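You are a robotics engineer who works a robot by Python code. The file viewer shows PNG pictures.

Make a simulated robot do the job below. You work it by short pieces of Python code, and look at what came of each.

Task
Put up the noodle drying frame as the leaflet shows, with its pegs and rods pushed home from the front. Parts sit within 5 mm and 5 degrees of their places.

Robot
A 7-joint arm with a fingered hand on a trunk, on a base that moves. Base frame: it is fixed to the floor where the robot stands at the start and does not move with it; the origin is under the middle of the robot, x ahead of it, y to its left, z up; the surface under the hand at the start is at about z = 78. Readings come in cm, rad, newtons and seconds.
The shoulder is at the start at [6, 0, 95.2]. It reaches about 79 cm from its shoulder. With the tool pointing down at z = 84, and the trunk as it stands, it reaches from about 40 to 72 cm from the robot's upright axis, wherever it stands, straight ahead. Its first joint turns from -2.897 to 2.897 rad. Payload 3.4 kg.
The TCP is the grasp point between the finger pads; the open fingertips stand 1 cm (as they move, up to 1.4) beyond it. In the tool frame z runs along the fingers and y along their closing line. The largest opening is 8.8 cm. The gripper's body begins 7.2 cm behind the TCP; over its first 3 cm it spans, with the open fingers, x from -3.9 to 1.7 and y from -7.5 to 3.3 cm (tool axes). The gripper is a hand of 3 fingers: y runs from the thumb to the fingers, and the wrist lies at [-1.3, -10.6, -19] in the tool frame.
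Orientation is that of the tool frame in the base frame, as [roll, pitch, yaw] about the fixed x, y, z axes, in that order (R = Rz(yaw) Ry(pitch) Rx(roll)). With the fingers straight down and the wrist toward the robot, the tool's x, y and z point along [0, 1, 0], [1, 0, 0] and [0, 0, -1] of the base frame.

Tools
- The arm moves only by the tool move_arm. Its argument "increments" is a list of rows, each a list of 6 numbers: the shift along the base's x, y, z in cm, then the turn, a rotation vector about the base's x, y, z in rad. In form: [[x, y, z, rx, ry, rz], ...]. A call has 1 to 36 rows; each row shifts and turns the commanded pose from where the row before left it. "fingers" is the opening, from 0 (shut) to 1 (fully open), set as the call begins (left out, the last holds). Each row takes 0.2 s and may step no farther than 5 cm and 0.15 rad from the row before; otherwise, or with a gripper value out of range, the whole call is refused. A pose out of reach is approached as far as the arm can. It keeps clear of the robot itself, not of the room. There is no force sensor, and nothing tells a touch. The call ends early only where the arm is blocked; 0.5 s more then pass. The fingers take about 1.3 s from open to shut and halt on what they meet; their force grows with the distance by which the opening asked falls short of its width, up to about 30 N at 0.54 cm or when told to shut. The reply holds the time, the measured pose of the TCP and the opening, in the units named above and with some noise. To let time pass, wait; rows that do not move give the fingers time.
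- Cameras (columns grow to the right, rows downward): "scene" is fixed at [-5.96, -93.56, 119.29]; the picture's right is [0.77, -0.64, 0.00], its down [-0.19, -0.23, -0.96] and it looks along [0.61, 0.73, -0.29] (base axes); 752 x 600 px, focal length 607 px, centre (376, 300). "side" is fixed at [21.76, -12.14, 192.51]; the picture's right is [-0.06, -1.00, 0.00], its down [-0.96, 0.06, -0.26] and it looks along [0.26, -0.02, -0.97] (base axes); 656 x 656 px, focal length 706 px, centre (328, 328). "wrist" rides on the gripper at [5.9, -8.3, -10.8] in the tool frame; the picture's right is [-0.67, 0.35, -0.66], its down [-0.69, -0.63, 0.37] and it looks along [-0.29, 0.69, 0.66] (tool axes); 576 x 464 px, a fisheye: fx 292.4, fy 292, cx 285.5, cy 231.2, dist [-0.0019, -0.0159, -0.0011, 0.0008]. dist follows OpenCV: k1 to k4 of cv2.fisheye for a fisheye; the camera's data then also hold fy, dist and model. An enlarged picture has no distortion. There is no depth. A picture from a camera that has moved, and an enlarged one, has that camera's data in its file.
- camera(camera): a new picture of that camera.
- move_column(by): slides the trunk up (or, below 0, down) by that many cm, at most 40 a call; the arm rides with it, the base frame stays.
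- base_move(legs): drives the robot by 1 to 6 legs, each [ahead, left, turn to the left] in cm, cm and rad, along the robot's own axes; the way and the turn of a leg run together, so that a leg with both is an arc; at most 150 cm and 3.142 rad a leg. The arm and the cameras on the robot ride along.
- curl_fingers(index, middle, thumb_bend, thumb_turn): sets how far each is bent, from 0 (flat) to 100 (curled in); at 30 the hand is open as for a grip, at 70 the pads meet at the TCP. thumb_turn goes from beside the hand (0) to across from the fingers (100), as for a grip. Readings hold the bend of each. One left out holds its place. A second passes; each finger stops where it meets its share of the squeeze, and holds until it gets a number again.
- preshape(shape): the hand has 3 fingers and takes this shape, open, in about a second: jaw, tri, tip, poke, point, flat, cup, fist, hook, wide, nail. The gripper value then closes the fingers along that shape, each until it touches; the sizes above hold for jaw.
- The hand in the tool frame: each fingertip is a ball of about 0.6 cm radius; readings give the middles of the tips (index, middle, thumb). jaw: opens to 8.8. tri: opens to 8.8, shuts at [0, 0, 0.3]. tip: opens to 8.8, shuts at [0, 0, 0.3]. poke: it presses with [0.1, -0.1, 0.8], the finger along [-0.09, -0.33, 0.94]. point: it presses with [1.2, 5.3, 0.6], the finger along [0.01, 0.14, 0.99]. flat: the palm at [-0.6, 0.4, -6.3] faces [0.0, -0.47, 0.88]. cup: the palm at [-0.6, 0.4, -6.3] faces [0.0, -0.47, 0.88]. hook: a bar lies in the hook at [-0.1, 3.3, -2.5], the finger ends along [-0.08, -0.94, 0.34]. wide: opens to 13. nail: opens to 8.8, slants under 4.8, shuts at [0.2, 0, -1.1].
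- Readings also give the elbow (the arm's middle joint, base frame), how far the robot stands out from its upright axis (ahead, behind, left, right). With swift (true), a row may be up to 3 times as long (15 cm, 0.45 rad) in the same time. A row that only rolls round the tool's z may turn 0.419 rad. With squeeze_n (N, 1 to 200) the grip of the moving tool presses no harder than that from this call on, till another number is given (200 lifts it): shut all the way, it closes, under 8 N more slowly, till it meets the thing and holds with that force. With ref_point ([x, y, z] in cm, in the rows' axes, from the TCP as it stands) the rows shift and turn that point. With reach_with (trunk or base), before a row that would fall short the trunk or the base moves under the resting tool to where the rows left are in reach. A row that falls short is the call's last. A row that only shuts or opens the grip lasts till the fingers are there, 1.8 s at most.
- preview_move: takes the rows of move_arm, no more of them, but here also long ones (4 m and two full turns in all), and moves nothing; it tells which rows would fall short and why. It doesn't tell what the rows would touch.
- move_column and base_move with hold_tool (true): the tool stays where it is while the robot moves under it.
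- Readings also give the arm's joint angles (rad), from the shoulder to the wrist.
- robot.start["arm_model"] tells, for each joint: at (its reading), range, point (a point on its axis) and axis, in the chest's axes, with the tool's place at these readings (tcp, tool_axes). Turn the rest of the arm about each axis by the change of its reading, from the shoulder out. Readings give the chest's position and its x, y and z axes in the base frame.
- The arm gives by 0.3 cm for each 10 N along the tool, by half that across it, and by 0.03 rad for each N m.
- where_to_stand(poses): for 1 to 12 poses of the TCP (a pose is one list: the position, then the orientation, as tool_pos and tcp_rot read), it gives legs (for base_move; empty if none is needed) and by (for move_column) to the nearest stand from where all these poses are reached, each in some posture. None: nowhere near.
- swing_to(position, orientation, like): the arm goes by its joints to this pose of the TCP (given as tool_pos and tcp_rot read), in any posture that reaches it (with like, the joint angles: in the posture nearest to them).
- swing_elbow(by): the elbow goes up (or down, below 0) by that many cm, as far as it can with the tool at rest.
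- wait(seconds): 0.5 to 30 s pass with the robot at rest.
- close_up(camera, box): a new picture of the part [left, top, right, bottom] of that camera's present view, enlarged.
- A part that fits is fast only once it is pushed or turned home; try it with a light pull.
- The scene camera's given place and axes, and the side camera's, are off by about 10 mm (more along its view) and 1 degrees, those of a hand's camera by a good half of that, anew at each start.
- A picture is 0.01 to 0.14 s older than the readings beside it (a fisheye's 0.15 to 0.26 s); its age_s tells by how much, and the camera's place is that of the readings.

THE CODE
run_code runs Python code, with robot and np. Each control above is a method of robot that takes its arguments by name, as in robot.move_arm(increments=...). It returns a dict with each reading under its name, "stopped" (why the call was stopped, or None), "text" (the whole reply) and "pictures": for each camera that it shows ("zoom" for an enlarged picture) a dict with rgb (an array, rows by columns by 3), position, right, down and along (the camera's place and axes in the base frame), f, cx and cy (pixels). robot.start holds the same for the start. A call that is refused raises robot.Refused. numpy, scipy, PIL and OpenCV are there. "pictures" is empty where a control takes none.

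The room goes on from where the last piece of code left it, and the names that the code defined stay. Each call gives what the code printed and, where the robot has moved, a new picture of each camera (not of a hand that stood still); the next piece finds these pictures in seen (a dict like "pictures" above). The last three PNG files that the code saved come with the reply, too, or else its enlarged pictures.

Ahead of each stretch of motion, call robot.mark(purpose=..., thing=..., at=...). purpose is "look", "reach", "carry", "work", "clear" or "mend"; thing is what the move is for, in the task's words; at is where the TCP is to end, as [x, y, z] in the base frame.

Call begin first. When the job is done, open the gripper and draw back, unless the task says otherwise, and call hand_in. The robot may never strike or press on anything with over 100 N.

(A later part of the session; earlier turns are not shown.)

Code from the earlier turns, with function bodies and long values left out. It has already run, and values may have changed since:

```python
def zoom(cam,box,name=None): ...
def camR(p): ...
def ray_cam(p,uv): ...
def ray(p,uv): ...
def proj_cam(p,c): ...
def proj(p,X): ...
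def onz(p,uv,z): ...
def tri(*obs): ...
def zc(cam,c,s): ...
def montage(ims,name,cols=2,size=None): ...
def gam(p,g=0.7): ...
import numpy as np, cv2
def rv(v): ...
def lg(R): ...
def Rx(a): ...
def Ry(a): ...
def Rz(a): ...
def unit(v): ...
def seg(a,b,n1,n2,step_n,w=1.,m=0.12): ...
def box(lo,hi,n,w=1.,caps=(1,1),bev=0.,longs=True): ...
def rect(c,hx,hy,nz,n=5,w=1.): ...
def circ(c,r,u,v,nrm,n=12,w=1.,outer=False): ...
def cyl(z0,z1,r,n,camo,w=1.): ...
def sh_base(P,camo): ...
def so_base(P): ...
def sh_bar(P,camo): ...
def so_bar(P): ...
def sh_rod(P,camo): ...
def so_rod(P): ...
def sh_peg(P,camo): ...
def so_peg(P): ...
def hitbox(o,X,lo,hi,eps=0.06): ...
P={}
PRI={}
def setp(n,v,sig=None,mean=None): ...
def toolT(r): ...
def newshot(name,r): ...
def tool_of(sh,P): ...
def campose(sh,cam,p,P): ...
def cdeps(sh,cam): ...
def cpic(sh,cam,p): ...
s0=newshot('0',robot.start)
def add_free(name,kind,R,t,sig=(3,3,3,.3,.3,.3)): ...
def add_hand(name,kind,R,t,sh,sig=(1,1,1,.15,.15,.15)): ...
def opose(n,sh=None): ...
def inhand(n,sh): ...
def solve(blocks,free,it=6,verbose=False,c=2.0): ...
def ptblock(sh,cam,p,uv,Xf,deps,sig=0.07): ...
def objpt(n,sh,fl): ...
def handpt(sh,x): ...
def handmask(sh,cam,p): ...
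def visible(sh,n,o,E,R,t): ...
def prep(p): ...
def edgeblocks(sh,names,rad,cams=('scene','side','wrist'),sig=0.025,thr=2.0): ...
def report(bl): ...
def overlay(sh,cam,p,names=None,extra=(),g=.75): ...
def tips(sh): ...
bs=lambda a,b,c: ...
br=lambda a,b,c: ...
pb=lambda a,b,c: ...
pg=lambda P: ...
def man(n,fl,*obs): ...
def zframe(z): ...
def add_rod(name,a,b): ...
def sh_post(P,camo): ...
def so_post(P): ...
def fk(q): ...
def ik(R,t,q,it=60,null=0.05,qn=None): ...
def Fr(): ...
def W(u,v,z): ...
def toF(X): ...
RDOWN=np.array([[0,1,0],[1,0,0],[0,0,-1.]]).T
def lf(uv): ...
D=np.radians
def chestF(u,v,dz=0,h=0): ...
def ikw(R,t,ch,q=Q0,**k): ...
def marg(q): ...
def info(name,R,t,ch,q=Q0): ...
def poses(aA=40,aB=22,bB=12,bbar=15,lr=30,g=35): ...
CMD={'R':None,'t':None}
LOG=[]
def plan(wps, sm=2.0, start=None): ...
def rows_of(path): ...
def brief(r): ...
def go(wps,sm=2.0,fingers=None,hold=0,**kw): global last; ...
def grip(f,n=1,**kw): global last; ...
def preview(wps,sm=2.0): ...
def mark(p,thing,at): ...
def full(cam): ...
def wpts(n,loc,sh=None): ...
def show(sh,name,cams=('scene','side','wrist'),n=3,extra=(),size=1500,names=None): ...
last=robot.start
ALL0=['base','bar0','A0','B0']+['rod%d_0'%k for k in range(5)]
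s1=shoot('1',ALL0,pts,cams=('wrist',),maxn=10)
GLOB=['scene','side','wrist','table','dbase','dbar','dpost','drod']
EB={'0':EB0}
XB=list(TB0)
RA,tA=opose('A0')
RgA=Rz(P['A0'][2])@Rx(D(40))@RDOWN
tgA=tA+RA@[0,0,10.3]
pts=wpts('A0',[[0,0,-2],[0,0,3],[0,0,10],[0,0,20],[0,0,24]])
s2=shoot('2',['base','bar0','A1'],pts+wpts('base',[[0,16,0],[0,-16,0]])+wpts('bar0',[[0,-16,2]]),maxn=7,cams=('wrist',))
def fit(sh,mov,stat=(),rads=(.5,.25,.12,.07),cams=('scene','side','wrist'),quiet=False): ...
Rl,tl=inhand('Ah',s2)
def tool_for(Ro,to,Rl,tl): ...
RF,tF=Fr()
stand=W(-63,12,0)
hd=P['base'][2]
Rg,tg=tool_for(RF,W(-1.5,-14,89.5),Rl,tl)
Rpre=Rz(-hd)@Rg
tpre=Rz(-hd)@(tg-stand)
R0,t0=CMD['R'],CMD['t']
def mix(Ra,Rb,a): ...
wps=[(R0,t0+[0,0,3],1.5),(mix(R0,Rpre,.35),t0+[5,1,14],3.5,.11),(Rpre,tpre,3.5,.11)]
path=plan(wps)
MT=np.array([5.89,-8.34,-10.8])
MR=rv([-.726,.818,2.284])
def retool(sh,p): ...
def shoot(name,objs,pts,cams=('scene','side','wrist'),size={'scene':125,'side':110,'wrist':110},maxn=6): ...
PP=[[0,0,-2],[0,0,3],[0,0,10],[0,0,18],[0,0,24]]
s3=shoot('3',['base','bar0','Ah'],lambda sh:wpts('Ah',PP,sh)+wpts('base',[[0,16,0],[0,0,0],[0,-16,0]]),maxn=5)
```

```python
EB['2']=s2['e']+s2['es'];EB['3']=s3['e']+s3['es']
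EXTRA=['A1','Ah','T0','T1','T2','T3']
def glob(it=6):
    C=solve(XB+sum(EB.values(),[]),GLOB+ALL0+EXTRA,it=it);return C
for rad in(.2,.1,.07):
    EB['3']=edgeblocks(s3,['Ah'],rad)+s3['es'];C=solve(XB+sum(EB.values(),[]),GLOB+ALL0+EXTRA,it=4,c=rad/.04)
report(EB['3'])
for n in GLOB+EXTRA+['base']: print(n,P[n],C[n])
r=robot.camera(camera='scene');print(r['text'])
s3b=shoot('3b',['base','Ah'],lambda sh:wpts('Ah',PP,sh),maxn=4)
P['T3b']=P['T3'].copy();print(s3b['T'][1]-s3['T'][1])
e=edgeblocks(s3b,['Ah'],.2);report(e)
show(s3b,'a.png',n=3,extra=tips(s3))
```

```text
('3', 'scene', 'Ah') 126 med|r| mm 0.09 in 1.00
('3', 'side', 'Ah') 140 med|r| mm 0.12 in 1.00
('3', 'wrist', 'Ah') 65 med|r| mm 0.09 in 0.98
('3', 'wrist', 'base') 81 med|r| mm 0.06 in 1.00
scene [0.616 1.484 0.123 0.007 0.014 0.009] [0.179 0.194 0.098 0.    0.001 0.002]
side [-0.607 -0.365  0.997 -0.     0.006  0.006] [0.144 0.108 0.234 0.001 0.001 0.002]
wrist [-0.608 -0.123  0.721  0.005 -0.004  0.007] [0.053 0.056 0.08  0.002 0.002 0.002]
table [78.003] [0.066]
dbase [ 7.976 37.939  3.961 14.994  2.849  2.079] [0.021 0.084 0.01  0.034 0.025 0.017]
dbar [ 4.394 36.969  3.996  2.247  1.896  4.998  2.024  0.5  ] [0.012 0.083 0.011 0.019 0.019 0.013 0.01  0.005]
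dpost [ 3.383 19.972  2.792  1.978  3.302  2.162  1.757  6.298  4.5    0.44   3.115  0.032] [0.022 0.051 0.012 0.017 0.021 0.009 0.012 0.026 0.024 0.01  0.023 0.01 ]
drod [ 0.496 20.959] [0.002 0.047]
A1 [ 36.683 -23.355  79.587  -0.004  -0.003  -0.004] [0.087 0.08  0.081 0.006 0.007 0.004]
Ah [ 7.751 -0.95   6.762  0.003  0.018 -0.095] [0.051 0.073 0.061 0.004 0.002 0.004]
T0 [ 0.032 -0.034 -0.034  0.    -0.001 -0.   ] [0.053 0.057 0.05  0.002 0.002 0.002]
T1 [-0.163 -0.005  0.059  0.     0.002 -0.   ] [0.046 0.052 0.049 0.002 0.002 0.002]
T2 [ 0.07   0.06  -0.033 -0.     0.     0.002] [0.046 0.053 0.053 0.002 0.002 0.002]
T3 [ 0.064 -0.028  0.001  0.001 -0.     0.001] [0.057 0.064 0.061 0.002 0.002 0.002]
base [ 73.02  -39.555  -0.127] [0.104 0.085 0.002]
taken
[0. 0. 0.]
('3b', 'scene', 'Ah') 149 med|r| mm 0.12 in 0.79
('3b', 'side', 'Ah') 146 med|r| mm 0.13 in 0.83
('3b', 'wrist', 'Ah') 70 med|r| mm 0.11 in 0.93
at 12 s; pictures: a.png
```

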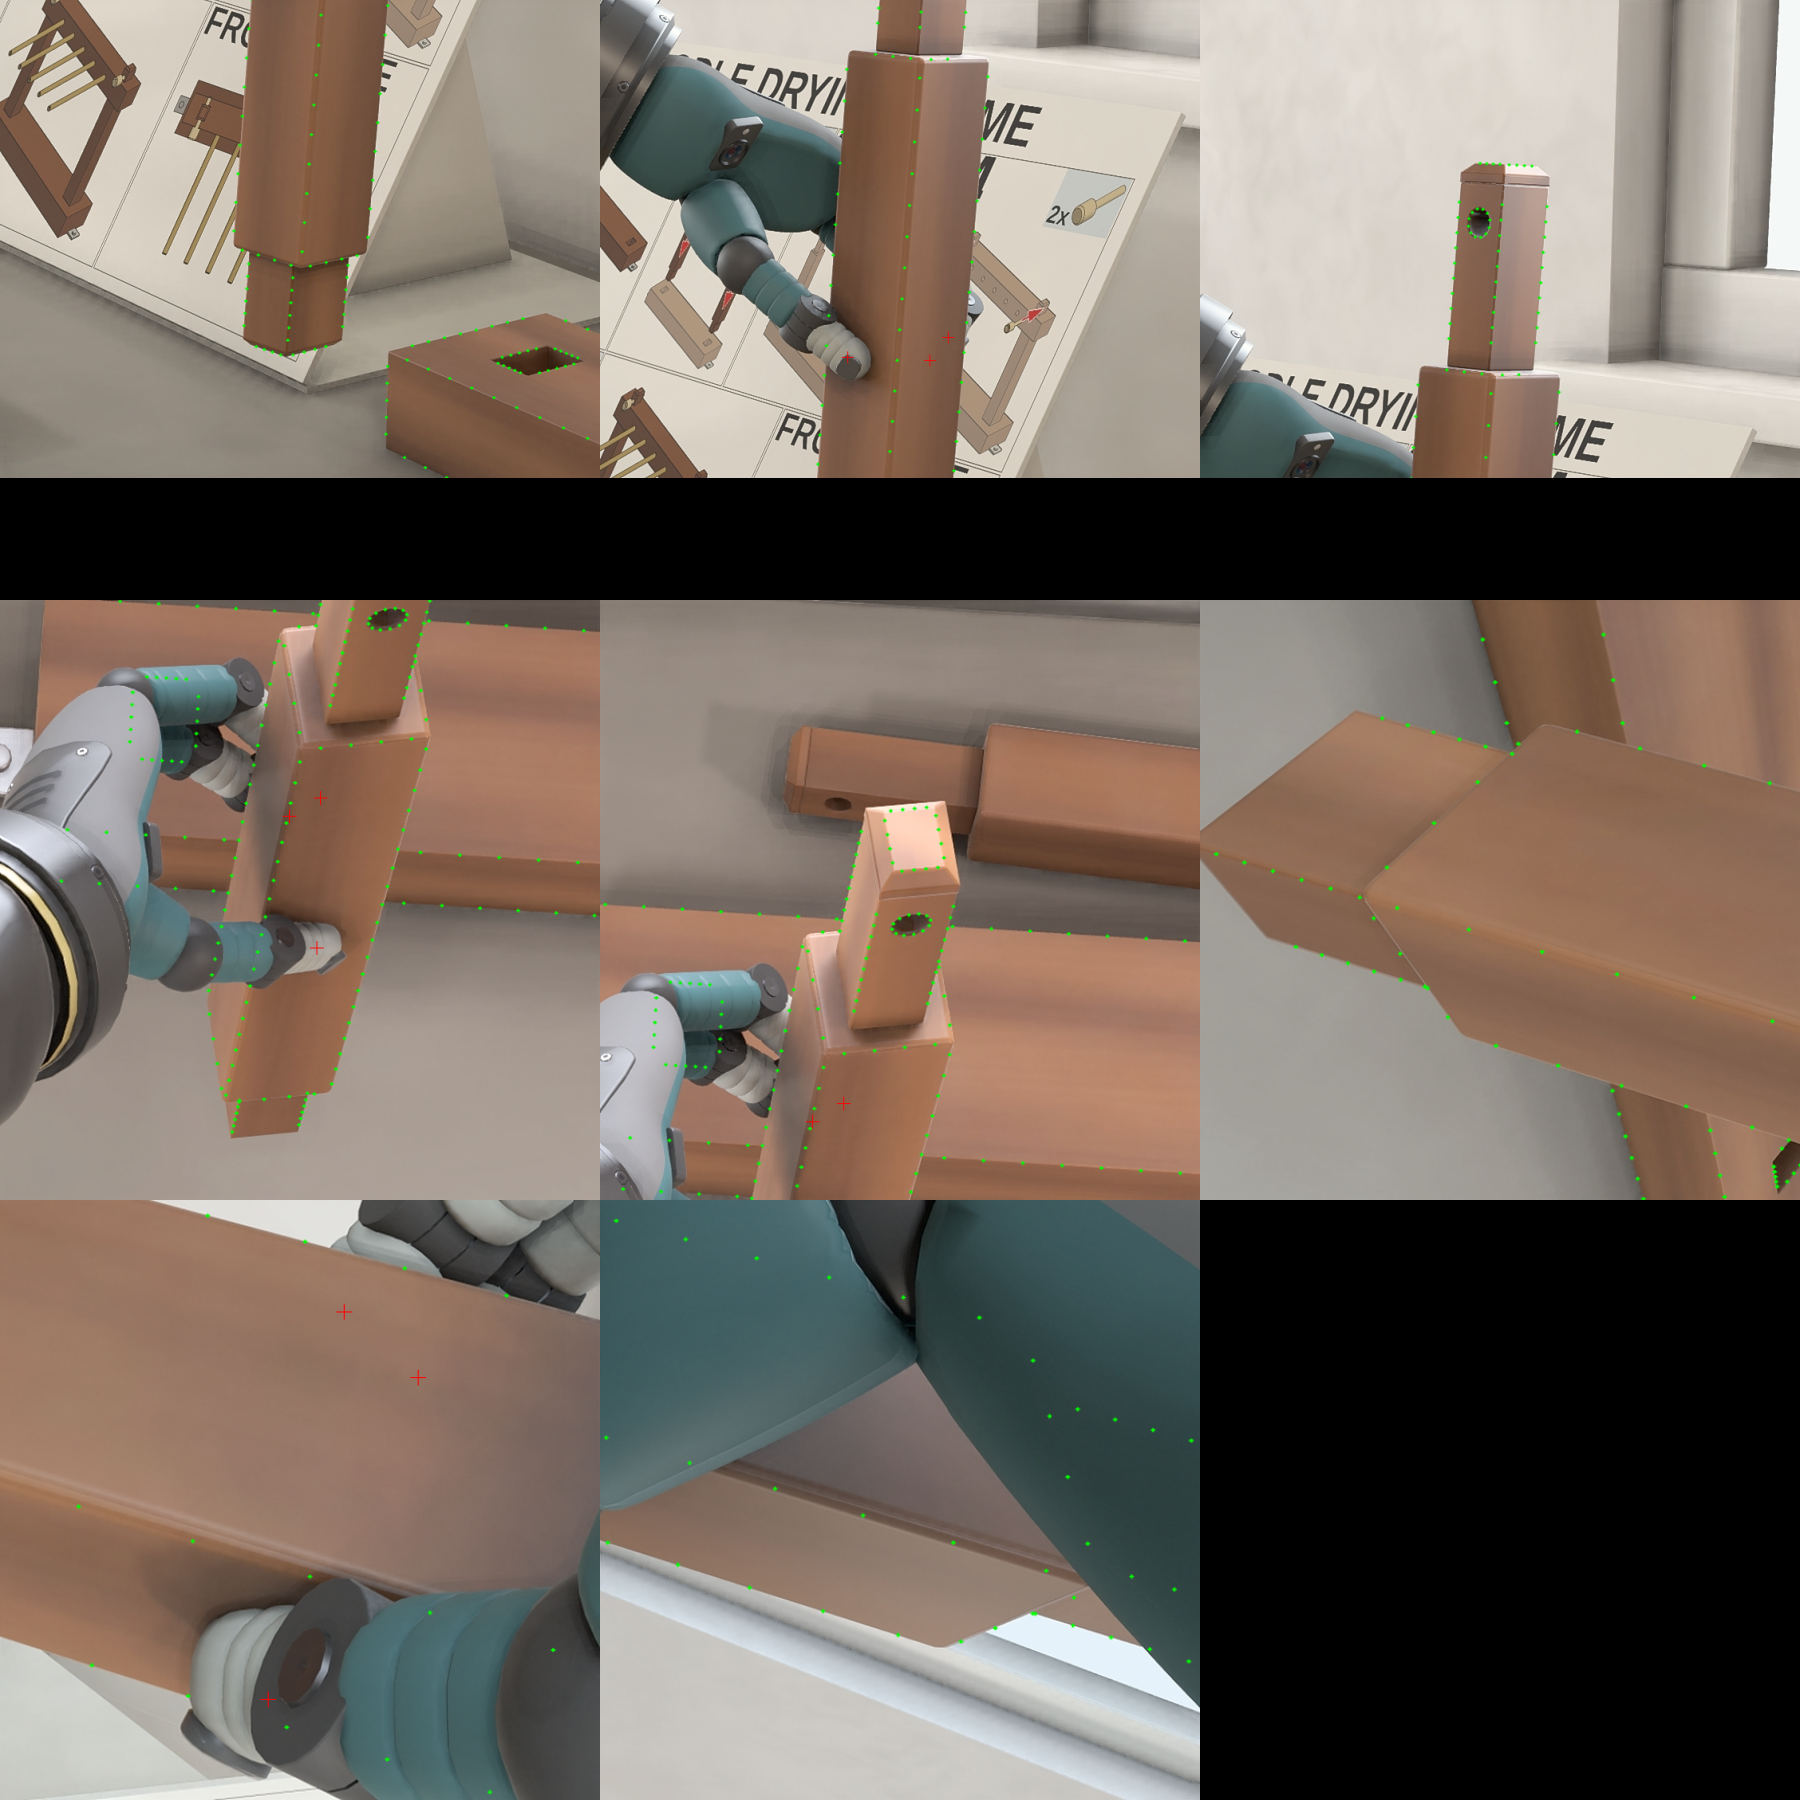

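```python
for rad,c in((.25,8),(.2,8),(.2,6),(.15,5),(.15,4),(.1,3),(.07,2)):
    e=edgeblocks(s3b,['Ah'],rad)+edgeblocks(s3,['Ah'],rad);solve(e,['Ah'],c=c);print(rad,P['Ah'])
report(e)
def big(sh,cam,i,box=None,s=2,names=None,extra=()):
    p=sh['tiles'][cam][i];q={k:v for k,v in p.items() if k not in('_im',)};im=p['rgb'];x0,y0,x1,y1=box or (0,0,im.shape[1],im.shape[0])
    q['rgb']=cv2.resize(im[y0:y1,x0:x1],None,fx=s,fy=s,interpolation=cv2.INTER_CUBIC);q['f']=p['f']*s;q['cx']=(p['cx']-x0)*s;q['cy']=(p['cy']-y0)*s
    return overlay(sh,cam,q,names=names,extra=extra)
montage([big(s3b,'scene',0,(250,200,500,480),2.5),big(s3b,'scene',2,(260,190,510,470),2.5),big(s3b,'side',1,(210,200,460,480),2.5)],'a.png',cols=3)
```

```text
0.25 [ 7.738 -0.952  6.747  0.007  0.018 -0.092]
0.2 [ 7.739 -0.952  6.747  0.008  0.018 -0.092]
0.2 [ 7.741 -0.952  6.749  0.007  0.018 -0.092]
0.15 [ 7.744 -0.952  6.752  0.007  0.018 -0.092]
0.15 [ 7.745 -0.952  6.753  0.006  0.018 -0.093]
0.1 [ 7.747 -0.951  6.758  0.004  0.018 -0.095]
0.07 [ 7.751 -0.95   6.762  0.003  0.018 -0.095]
('3b', 'scene', 'Ah') 126 med|r| mm 0.08 in 1.00
('3b', 'side', 'Ah') 138 med|r| mm 0.12 in 0.99
('3b', 'wrist', 'Ah') 68 med|r| mm 0.09 in 0.99
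('3', 'scene', 'Ah') 126 med|r| mm 0.09 in 1.00
('3', 'side', 'Ah') 140 med|r| mm 0.12 in 1.00
('3', 'wrist', 'Ah') 65 med|r| mm 0.09 in 0.98
at 12 s; pictures: a.png
```

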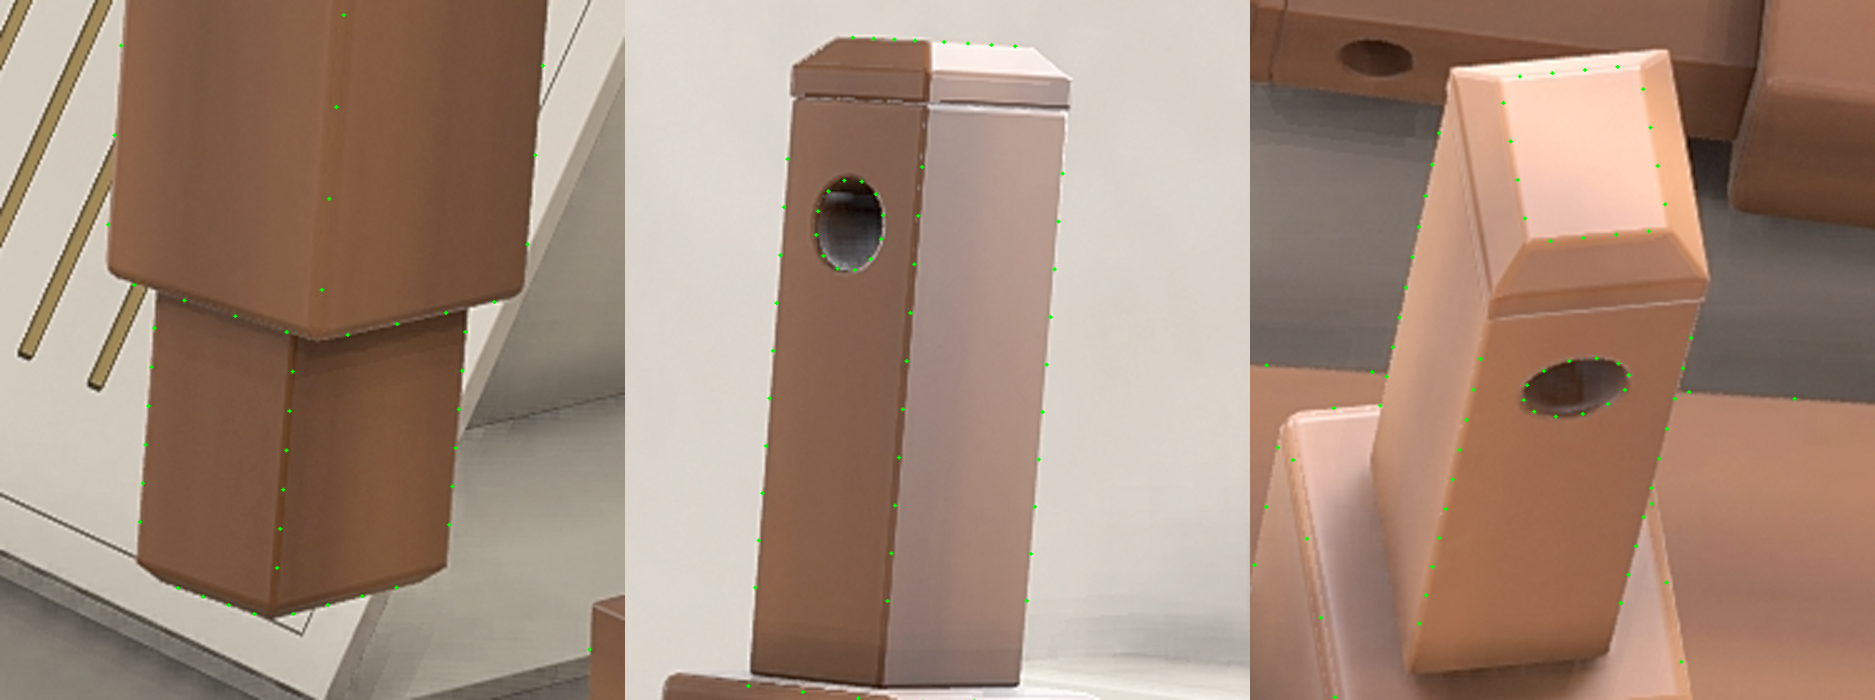

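```python
def drive(x,y,h,**kw):
    global last
    x0,y0,h0=last['robot x, y, heading'];th=h-h0;d=Rz(-h0)[:2,:2]@np.array([x-x0,y-y0])
    V=np.array([[np.sin(th),-(1-np.cos(th))],[1-np.cos(th),np.sin(th)]])/th if abs(th)>1e-4 else np.eye(2)
    a=np.linalg.solve(V,d);print('leg',a,th)
    last=robot.base_move(legs=[[float(a[0]),float(a[1]),float(th)]],**kw);CMD['R'],CMD['t']=toolT(last);print(last['text']);return last
stand=W(-63,12,0);print(stand)
drive(stand[0],stand[1],P['base'][2])
print(toF(last['chest position']),toF(last['tool_pos']))
s4=shoot('4',['base','B0','Ah'],lambda sh:wpts('Ah',PP,sh)+wpts('base',[[0,-16,0],[0,0,0],[0,16,0]]),maxn=5)
print(P['Ah']);add_hand('Ah4','post',*opose('Ah',s4),s4);s4['objs']={'base':(),'B0':(),'Ah4':()}
fit(s4,['Ah4'],['base'],rads=(.6,.4,.3,.2,.2,.1,.07));print(P['Ah4'])
def rel(n,sh,Rg,tg,pts=([0,0,0],)):
    R,t=opose(n,sh);print(n,'rot err (F axes)',(Fr()[0].T@lg(R@Rg.T)).round(4),'pts',[(Fr()[0].T@(R@p+t-(Rg@p+tg))).round(3) for p in np.array(pts,float)])
def mort(s): R,t=opose('base');return R,t+R@[0,s*P['dbase'][3],0]
rel('Ah4',s4,*mort(-1),pts=[[0,0,-3.3],[0,0,10]])
show(s4,'a.png',n=3,extra=tips(s4))
```

```text
[ 12.046 -19.675   0.   ]
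leg [ 13.347 -19.16 ] -0.1299418262351815
time_s: 13.6
tool_pos: [70.25, -53.83, 99.88]
tcp_rot: [-3.138, 0.874, 1.454]
grip_width: 2.05
shape: jaw
bend: [60.0, 60.0, 55.0, 100.0]
fingertips: [[0.36, 1.74, 0.4], [-0.88, 1.76, 0.35], [0.14, -2.3, 0.14]]
joint angles: [-0.384, 0.749, -1.08, 1.271, 0.332, 0.475, -0.738]
elbow: [37.1, -19.38, 113.48]
trunk travel left (down, up): [-42.5, 16.5]
robot x, y, heading: [11.89, -20.5, -0.125]
stands out: [66.7, 26.4, 26.8, 27.8]
chest position: [12.13, -20.37, 95.27]
chest axes: [[0.9922, -0.1249, -0.0002], [0.1249, 0.9922, -0.0003], [0.0002, 0.0003, 1.0]]
[-62.829  11.322  95.27 ] [ -0.94  -14.511  99.88 ]
[ 7.751 -0.95   6.762  0.003  0.018 -0.095]
('4', 'scene', 'Ah4') 125 med|r| mm 0.09 in 0.97
('4', 'side', 'Ah4') 78 med|r| mm 0.19 in 0.88
('4', 'wrist', 'Ah4') 67 med|r| mm 0.16 in 0.96
('4', 'wrist', 'base') 37 med|r| mm 0.07 in 0.97
T [ 0.017  0.001  0.113  0.01  -0.005  0.002]
Ah4 posF [ -1.45  -14.737  89.523] sd [0.023 0.013 0.035 0.004 0.002 0.004]
[ 7.874 -0.374  7.006  0.009 -0.022  0.081]
Ah4 rot err (F axes) [0.004 0.015 0.004] pts [array([-1.5  ,  0.269,  7.56 ]), array([-1.299,  0.222,  7.559])]
at 14 s; pictures: scene, wrist, side, a.png
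```

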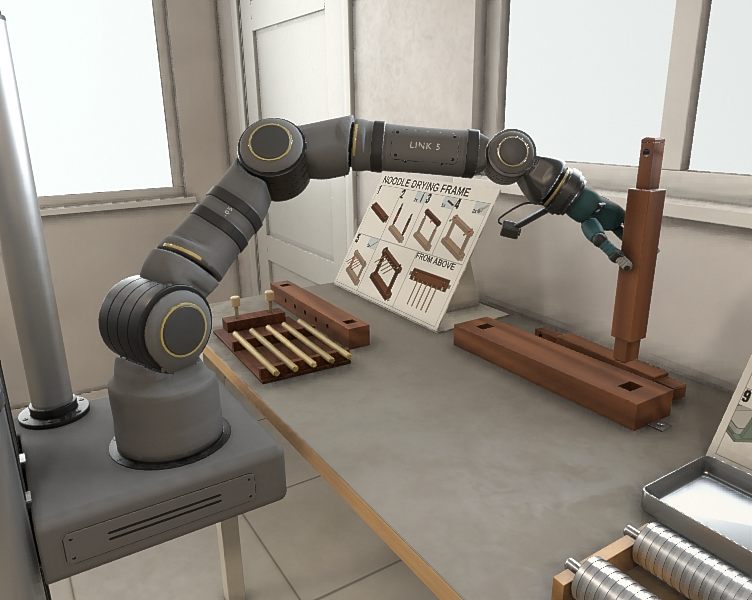

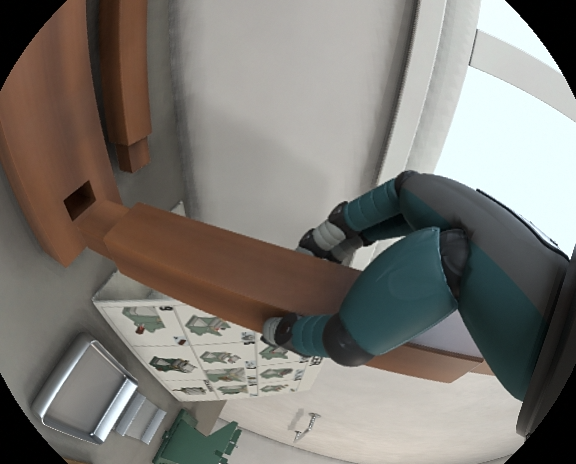

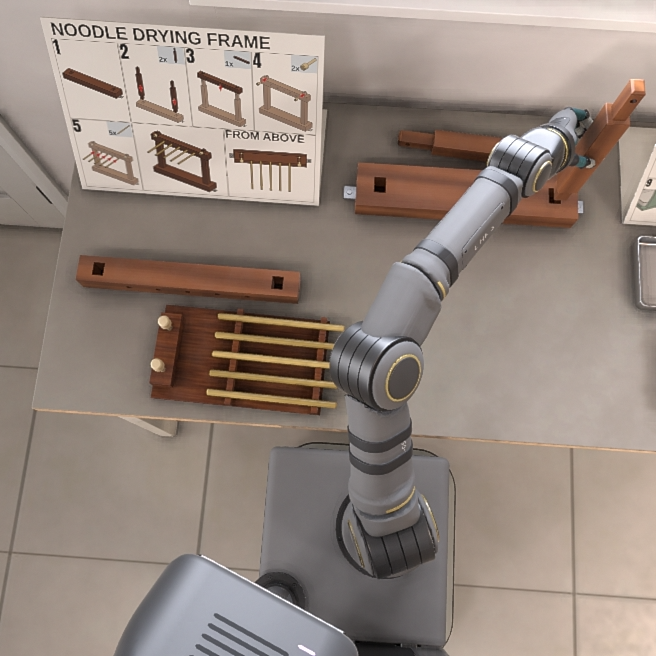

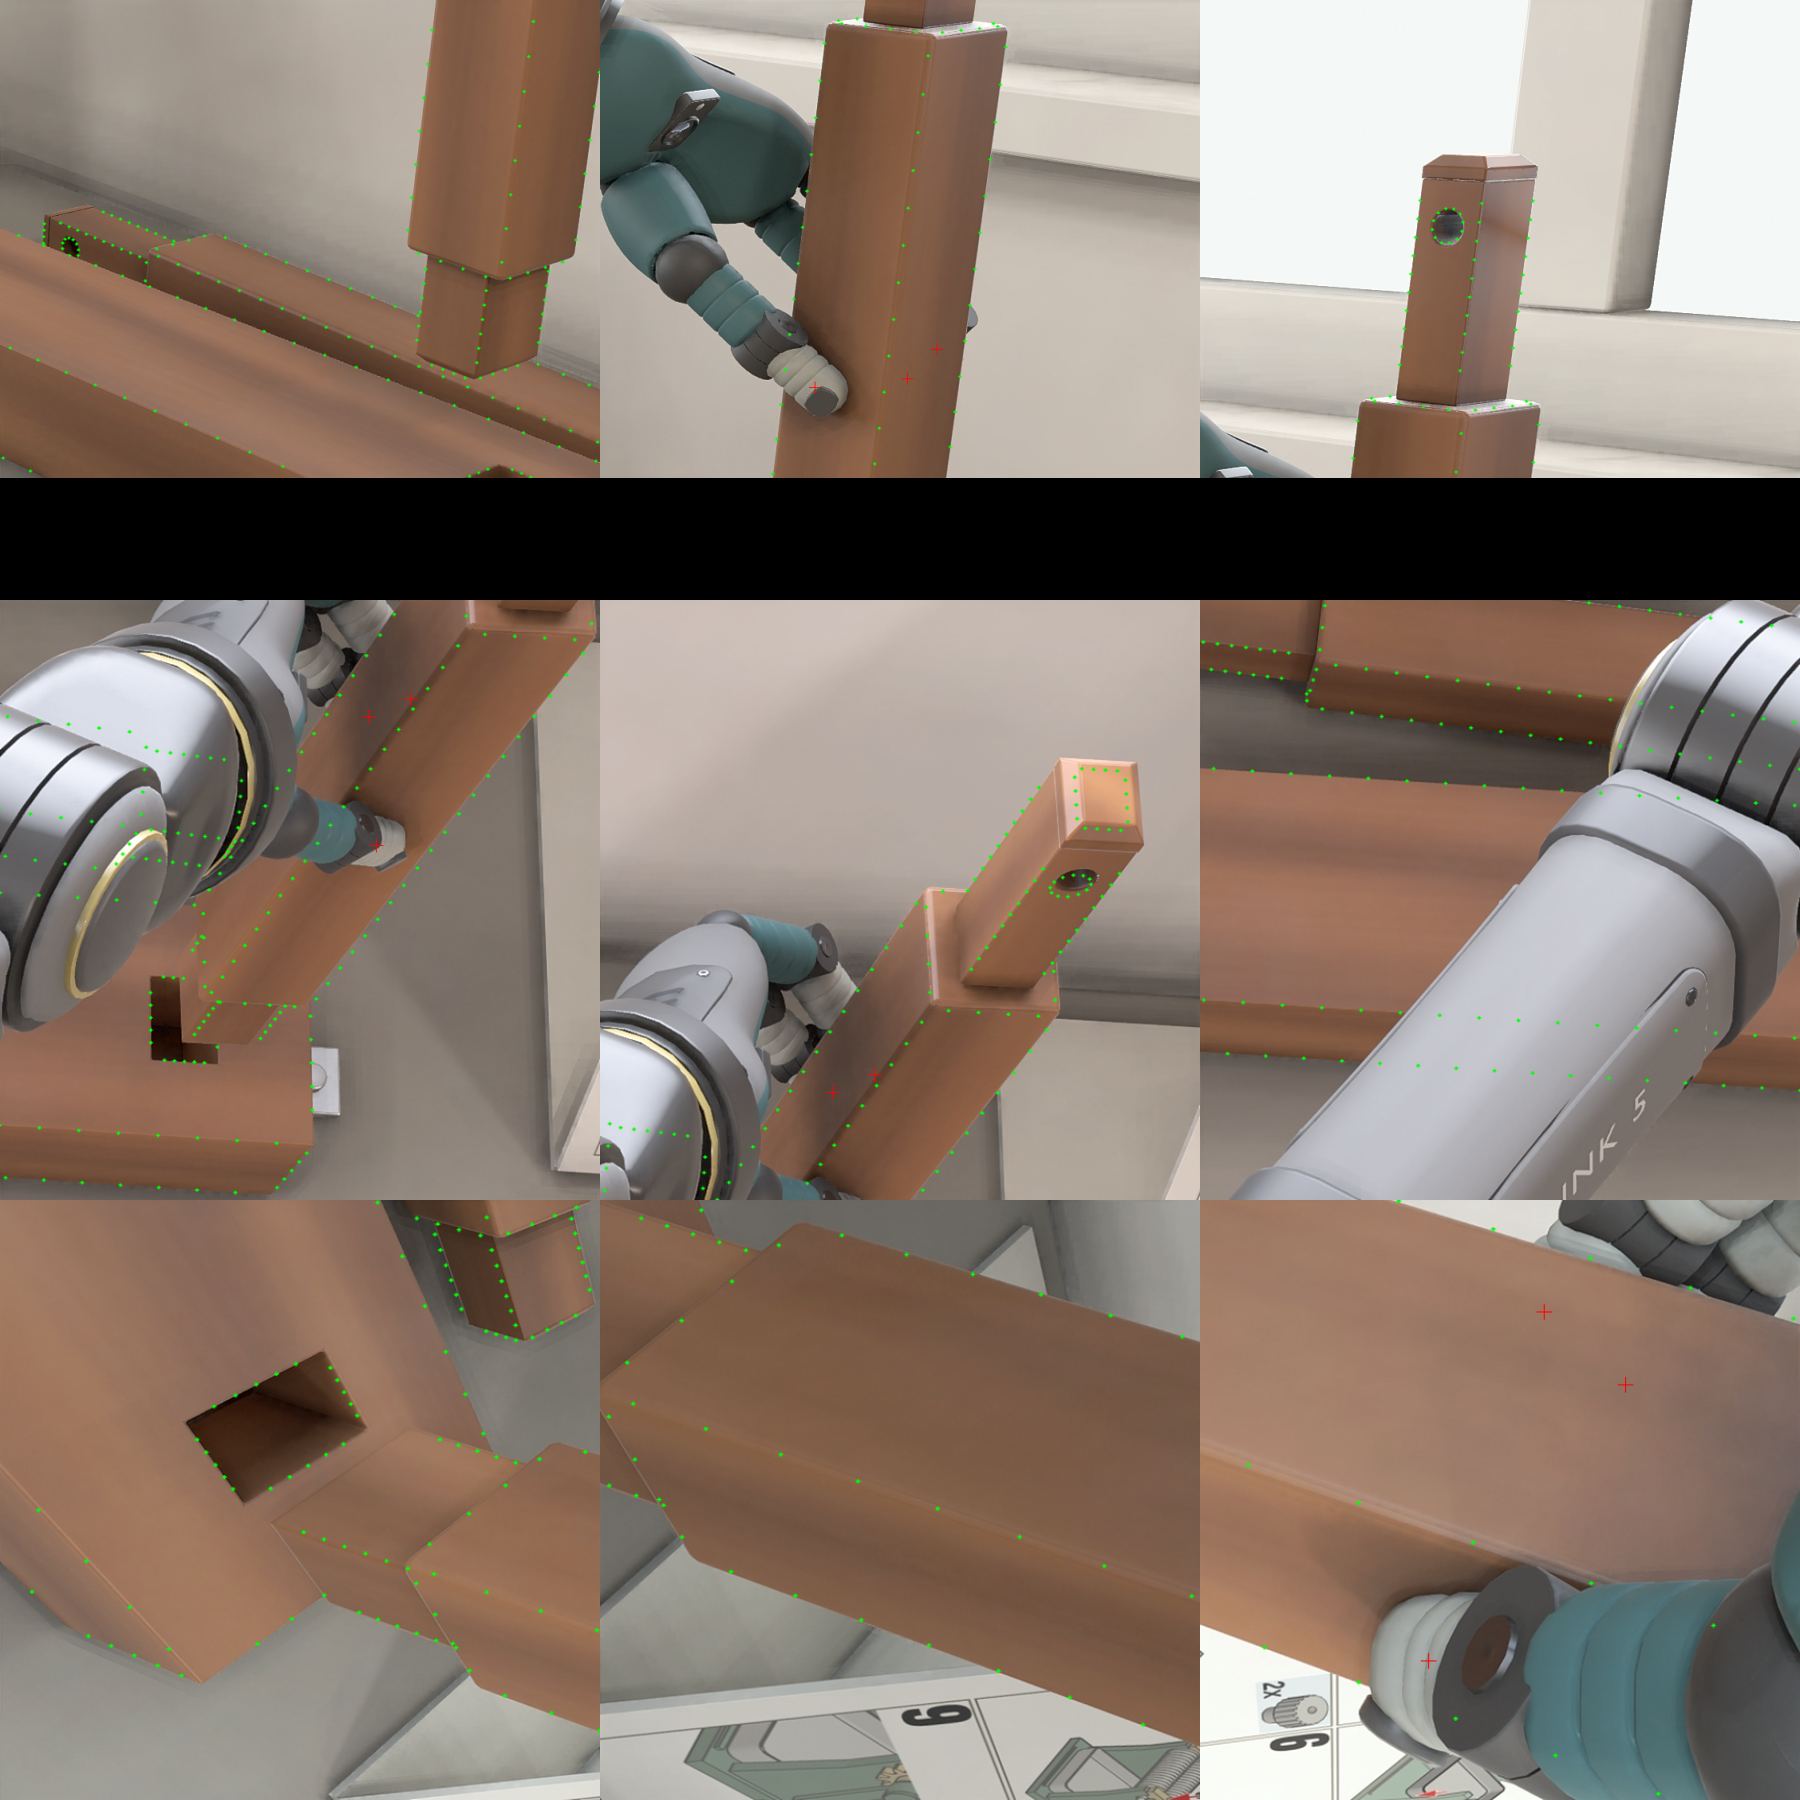

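```python
def corr(n,sh,Rg,tg):
    # commanded tool pose that puts the held object n at (Rg,tg)
    R,t=opose(n,sh);Dm=Rg@R.T;Rt,tt=tool_of(sh,P);Rc,tc=sh['cmd']
    return Dm@Rc,tc+(tg+Dm@(tt-t)-tt)
Rm,tm=mort(-1)
R1,t1=corr('Ah4',s4,Rm,tm+[0,0,4.3])
go([(R1,t1,1.0,.05)],hold=1);print(last['fingertips'],last['bend'])
cnt=[4]
def meas(kind,prev,prevsh,stat,loc,spts,objs=(),rads=(.6,.4,.3,.2,.2,.1,.07),maxn=5,pose=None,cams=('scene','side','wrist'),quiet=False):
    cnt[0]+=1;nm=str(cnt[0]);h=kind+'h'+nm
    def pf(sh):
        add_hand(h,kind,*(pose or opose(prev,sh)),sh);return wpts(h,loc,sh)+list(spts)
    sh=shoot(nm,list(stat)+list(objs)+[h],pf,maxn=maxn,cams=cams)
    fit(sh,[h],stat,rads=rads,quiet=quiet)
    Rl,tl=inhand(h,sh)
    if prev is not None and prevsh is not None:
        Rp,tp=inhand(prev,prevsh);print('in-hand change',(tl-tp).round(3),lg(Rl@Rp.T).round(3))
    return h,sh
h5,s5=meas('post','Ah4',s4,['base','B0'],PP,wpts('base',[[0,-16,0],[0,-5,0],[0,8,0]])+wpts('B0',[[0,0,0]]))
rel(h5,s5,*mort(-1),pts=[[0,0,-3.3],[0,0,10]])
show(s5,'a.png',n=3,extra=tips(s5))
```

```text
t 15.2 stopped None | tcpF [  0.18 -14.61  96.7 ] err [-0.15  0.14  0.08] [ 0.    -0.002  0.003] grip 2.03 | q [-0.358, 0.815, -1.045, 1.279, 0.351, 0.396, -0.703] chest [12.13, -20.34, 95.27]
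[[0.36, 1.74, 0.4], [-0.88, 1.76, 0.35], [0.14, -2.3, 0.14]] [60.0, 60.0, 55.0, 100.0]
('5', 'scene', 'posth5') 144 med|r| mm 0.13 in 0.96
('5', 'side', 'posth5') 108 med|r| mm 0.21 in 0.93
('5', 'wrist', 'posth5') 56 med|r| mm 0.09 in 1.00
('5', 'wrist', 'base') 32 med|r| mm 0.16 in 1.00
('5', 'wrist', 'B0') 63 med|r| mm 0.14 in 1.00
T [0.064 0.039 0.313 0.    0.008 0.002]
posth5 posF [  0.707 -14.731  86.257] sd [0.02  0.017 0.034 0.004 0.002 0.003]
in-hand change [ 0.278  0.723 -0.044] [-0.01   0.023  0.079]
posth5 rot err (F axes) [ 0.015 -0.059 -0.04 ] pts [array([0.903, 0.309, 4.3  ]), array([0.111, 0.123, 4.275])]
at 15 s; pictures: scene, wrist, side, a.png
```

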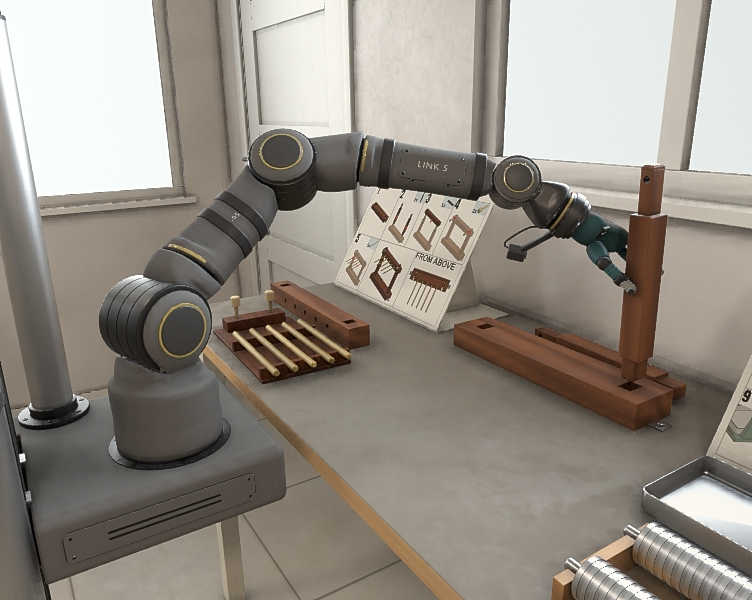

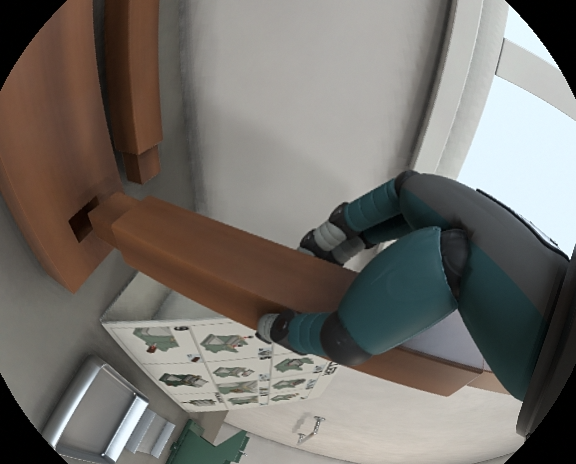

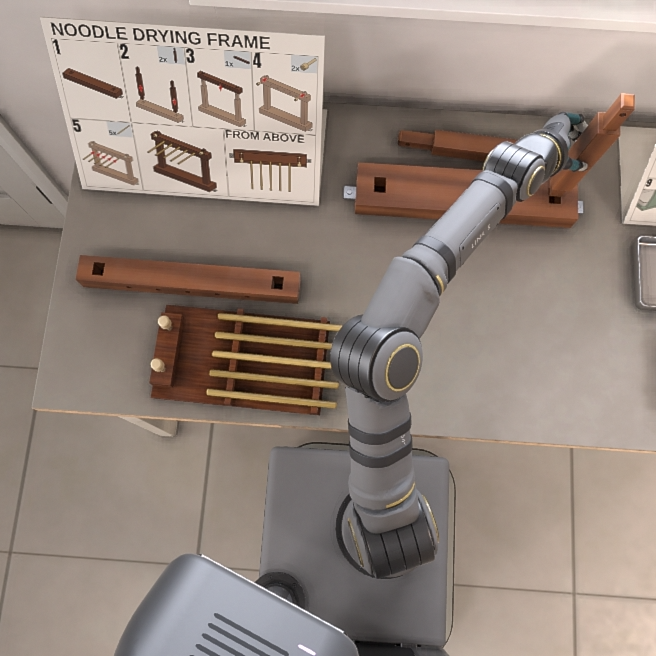

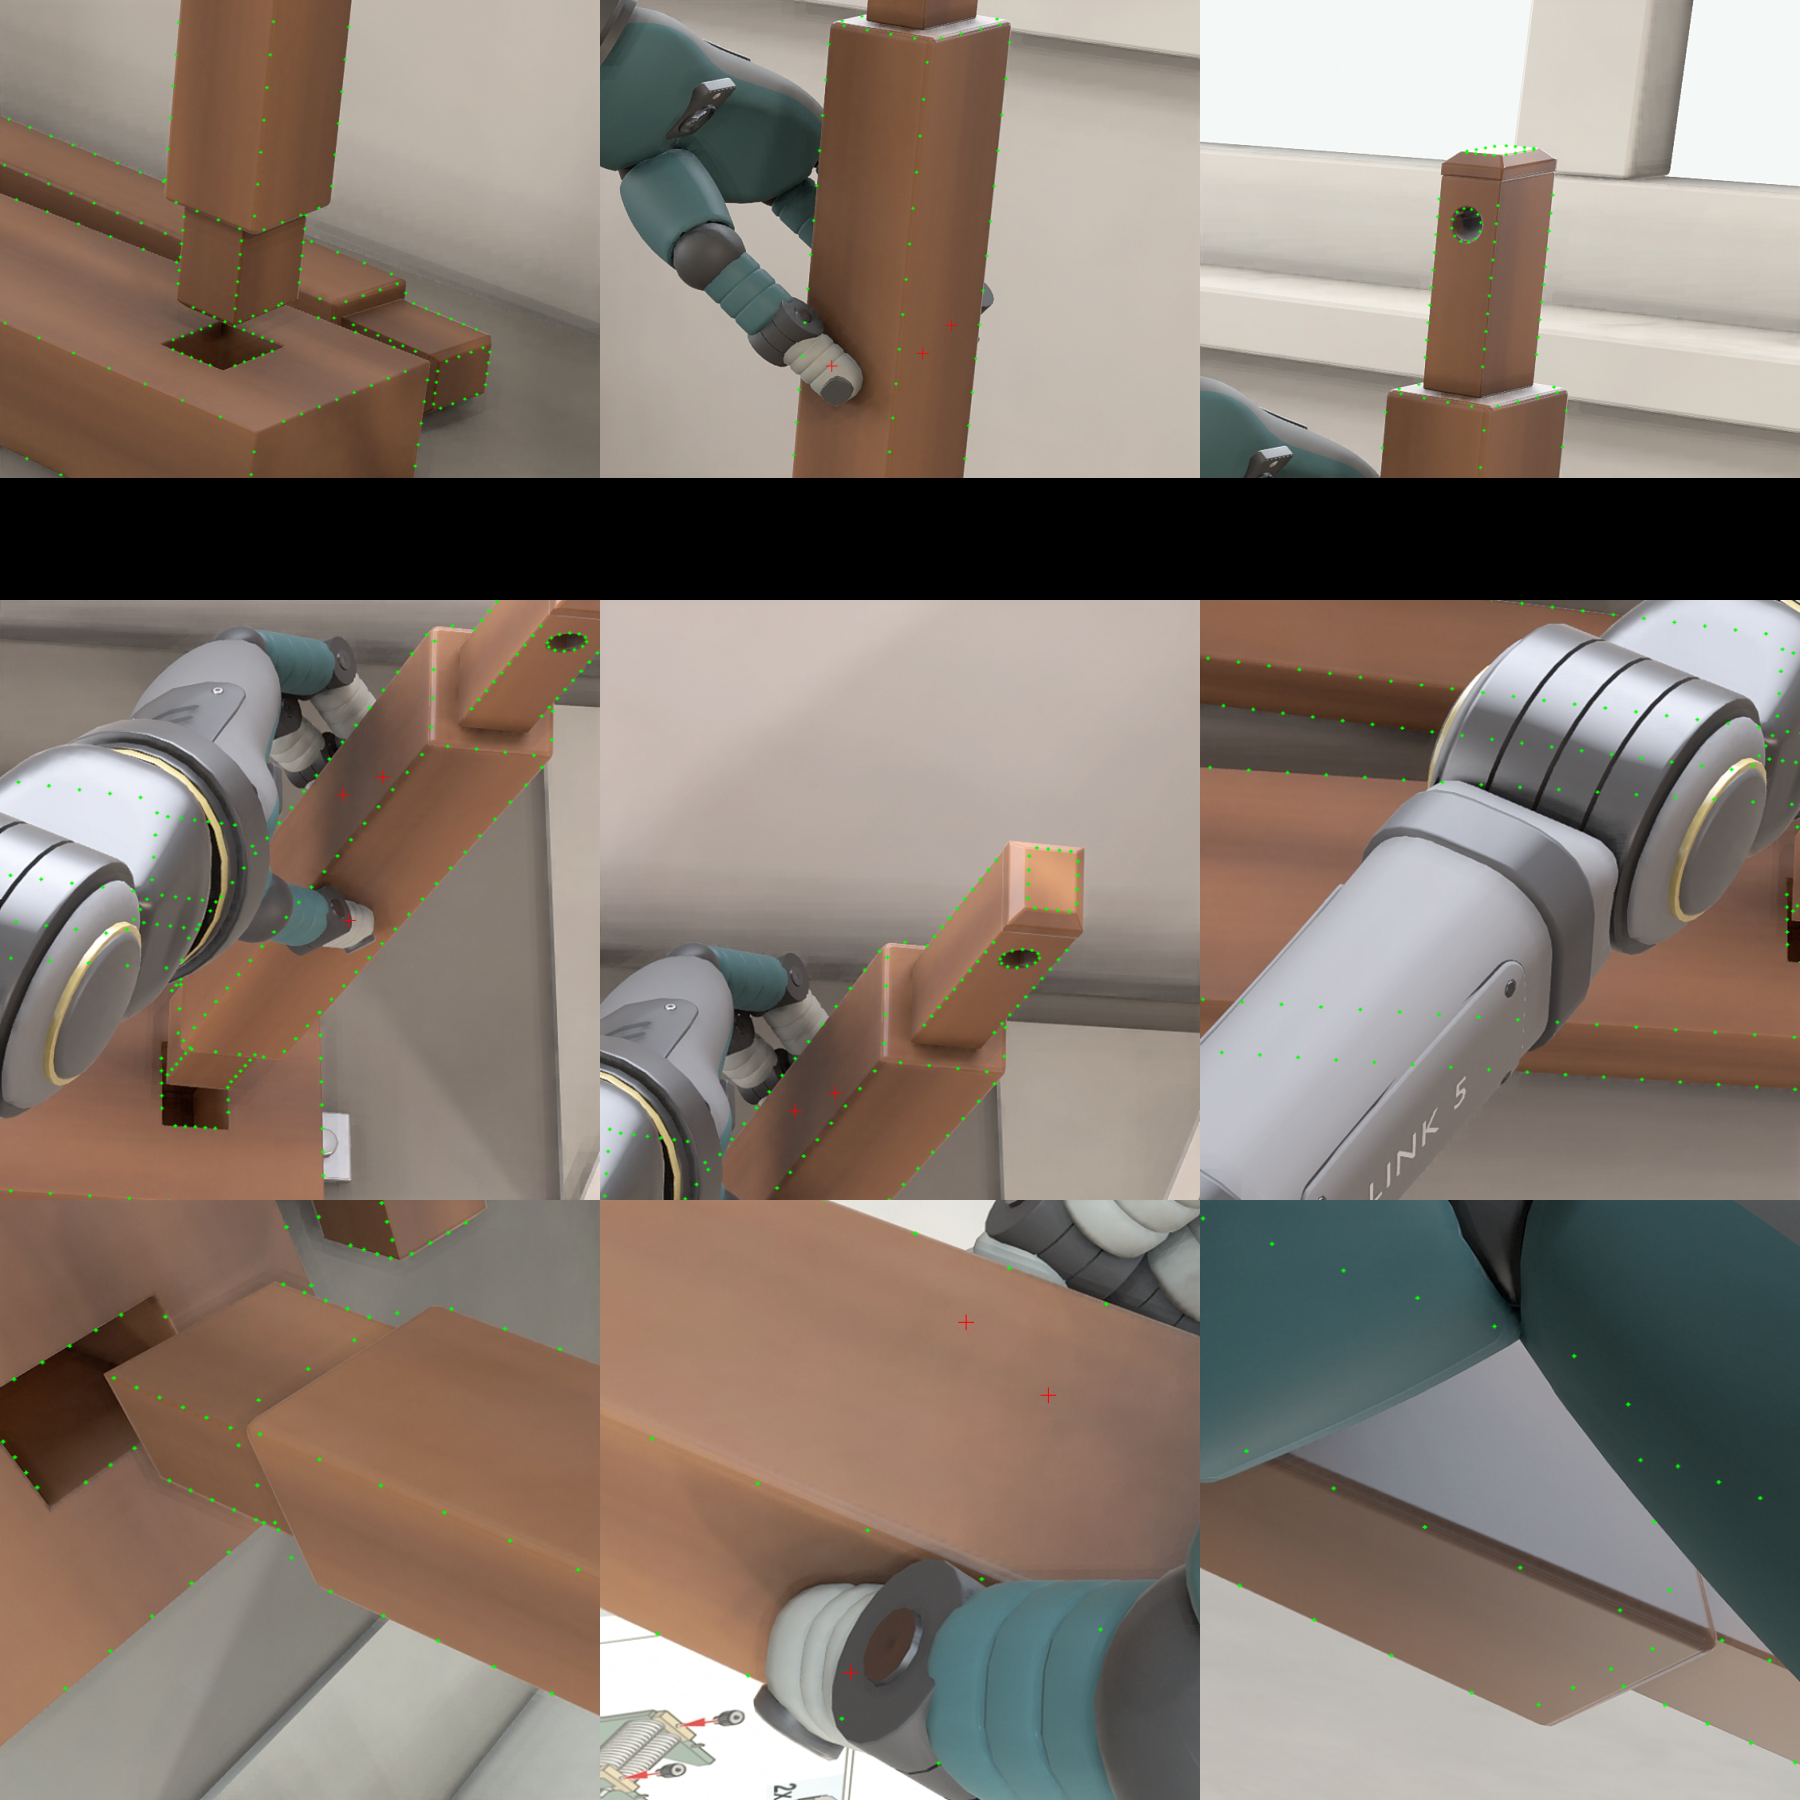

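```python
def crop(p,sh,X,half,out=500):
    u=proj(cpic(sh,'wrist',p),X);k=half*p['f']/14
    M=np.array([[out/2/k,0,out/2-u[0]*out/2/k],[0,out/2/k,out/2-u[1]*out/2/k]]);return cv2.warpAffine(gam(p),M,(out,out),flags=cv2.INTER_CUBIC)
ims=[]
for sh in(s2,s3,s4,s5):
    X=sh['T'][1];b=None
    for p in sh['tiles']['wrist']:
        q=dict(p);u=proj(q,X);m=np.abs(u-288).max()
        if b is None or m<b[0]: b=(m,p)
    p=b[1];u=proj(p,X);k=4.2*p['f']/14;out=600
    M=np.array([[out/2/k,0,out/2-u[0]*out/2/k],[0,out/2/k,out/2-u[1]*out/2/k]]);im=cv2.warpAffine(gam(p),M,(out,out),flags=cv2.INTER_CUBIC)
    for g in range(0,600,50): im[g,::3]=(255,255,0);im[::3,g]=(255,255,0)
    ims.append(im)
montage(ims,'a.png')
for l in LOG: print(l['time_s'],l['grip_width'],l['bend'],l['fingertips'])
print([ (c,s5['tiles'][c][0]['age_s']) for c in s5['tiles']])
```

```text
3.1 5.75 [43.0, 44.0, 45.0, 99.0] [[0.51, 3.6, 0.39], [-0.84, 3.48, 0.33], [0.06, -3.61, 0.23]]
4.7 5.75 [43.0, 44.0, 45.0, 99.0] [[0.51, 3.6, 0.39], [-0.84, 3.48, 0.33], [0.06, -3.61, 0.23]]
6.6 2.75 [60.0, 60.0, 55.0, 100.0] [[0.44, 1.73, 0.37], [-0.89, 1.84, 0.3], [-0.08, -2.3, 0.13]]
11.6 2.06 [60.0, 59.0, 60.0, 100.0] [[0.36, 1.74, 0.4], [-0.79, 1.81, 0.4], [-0.37, -2.34, 0.14]]
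15.2 2.03 [60.0, 60.0, 55.0, 100.0] [[0.36, 1.74, 0.4], [-0.88, 1.76, 0.35], [0.14, -2.3, 0.14]]
[('scene', 0.076), ('side', 0.121), ('wrist', 0.24)]
at 15 s; pictures: a.png
```

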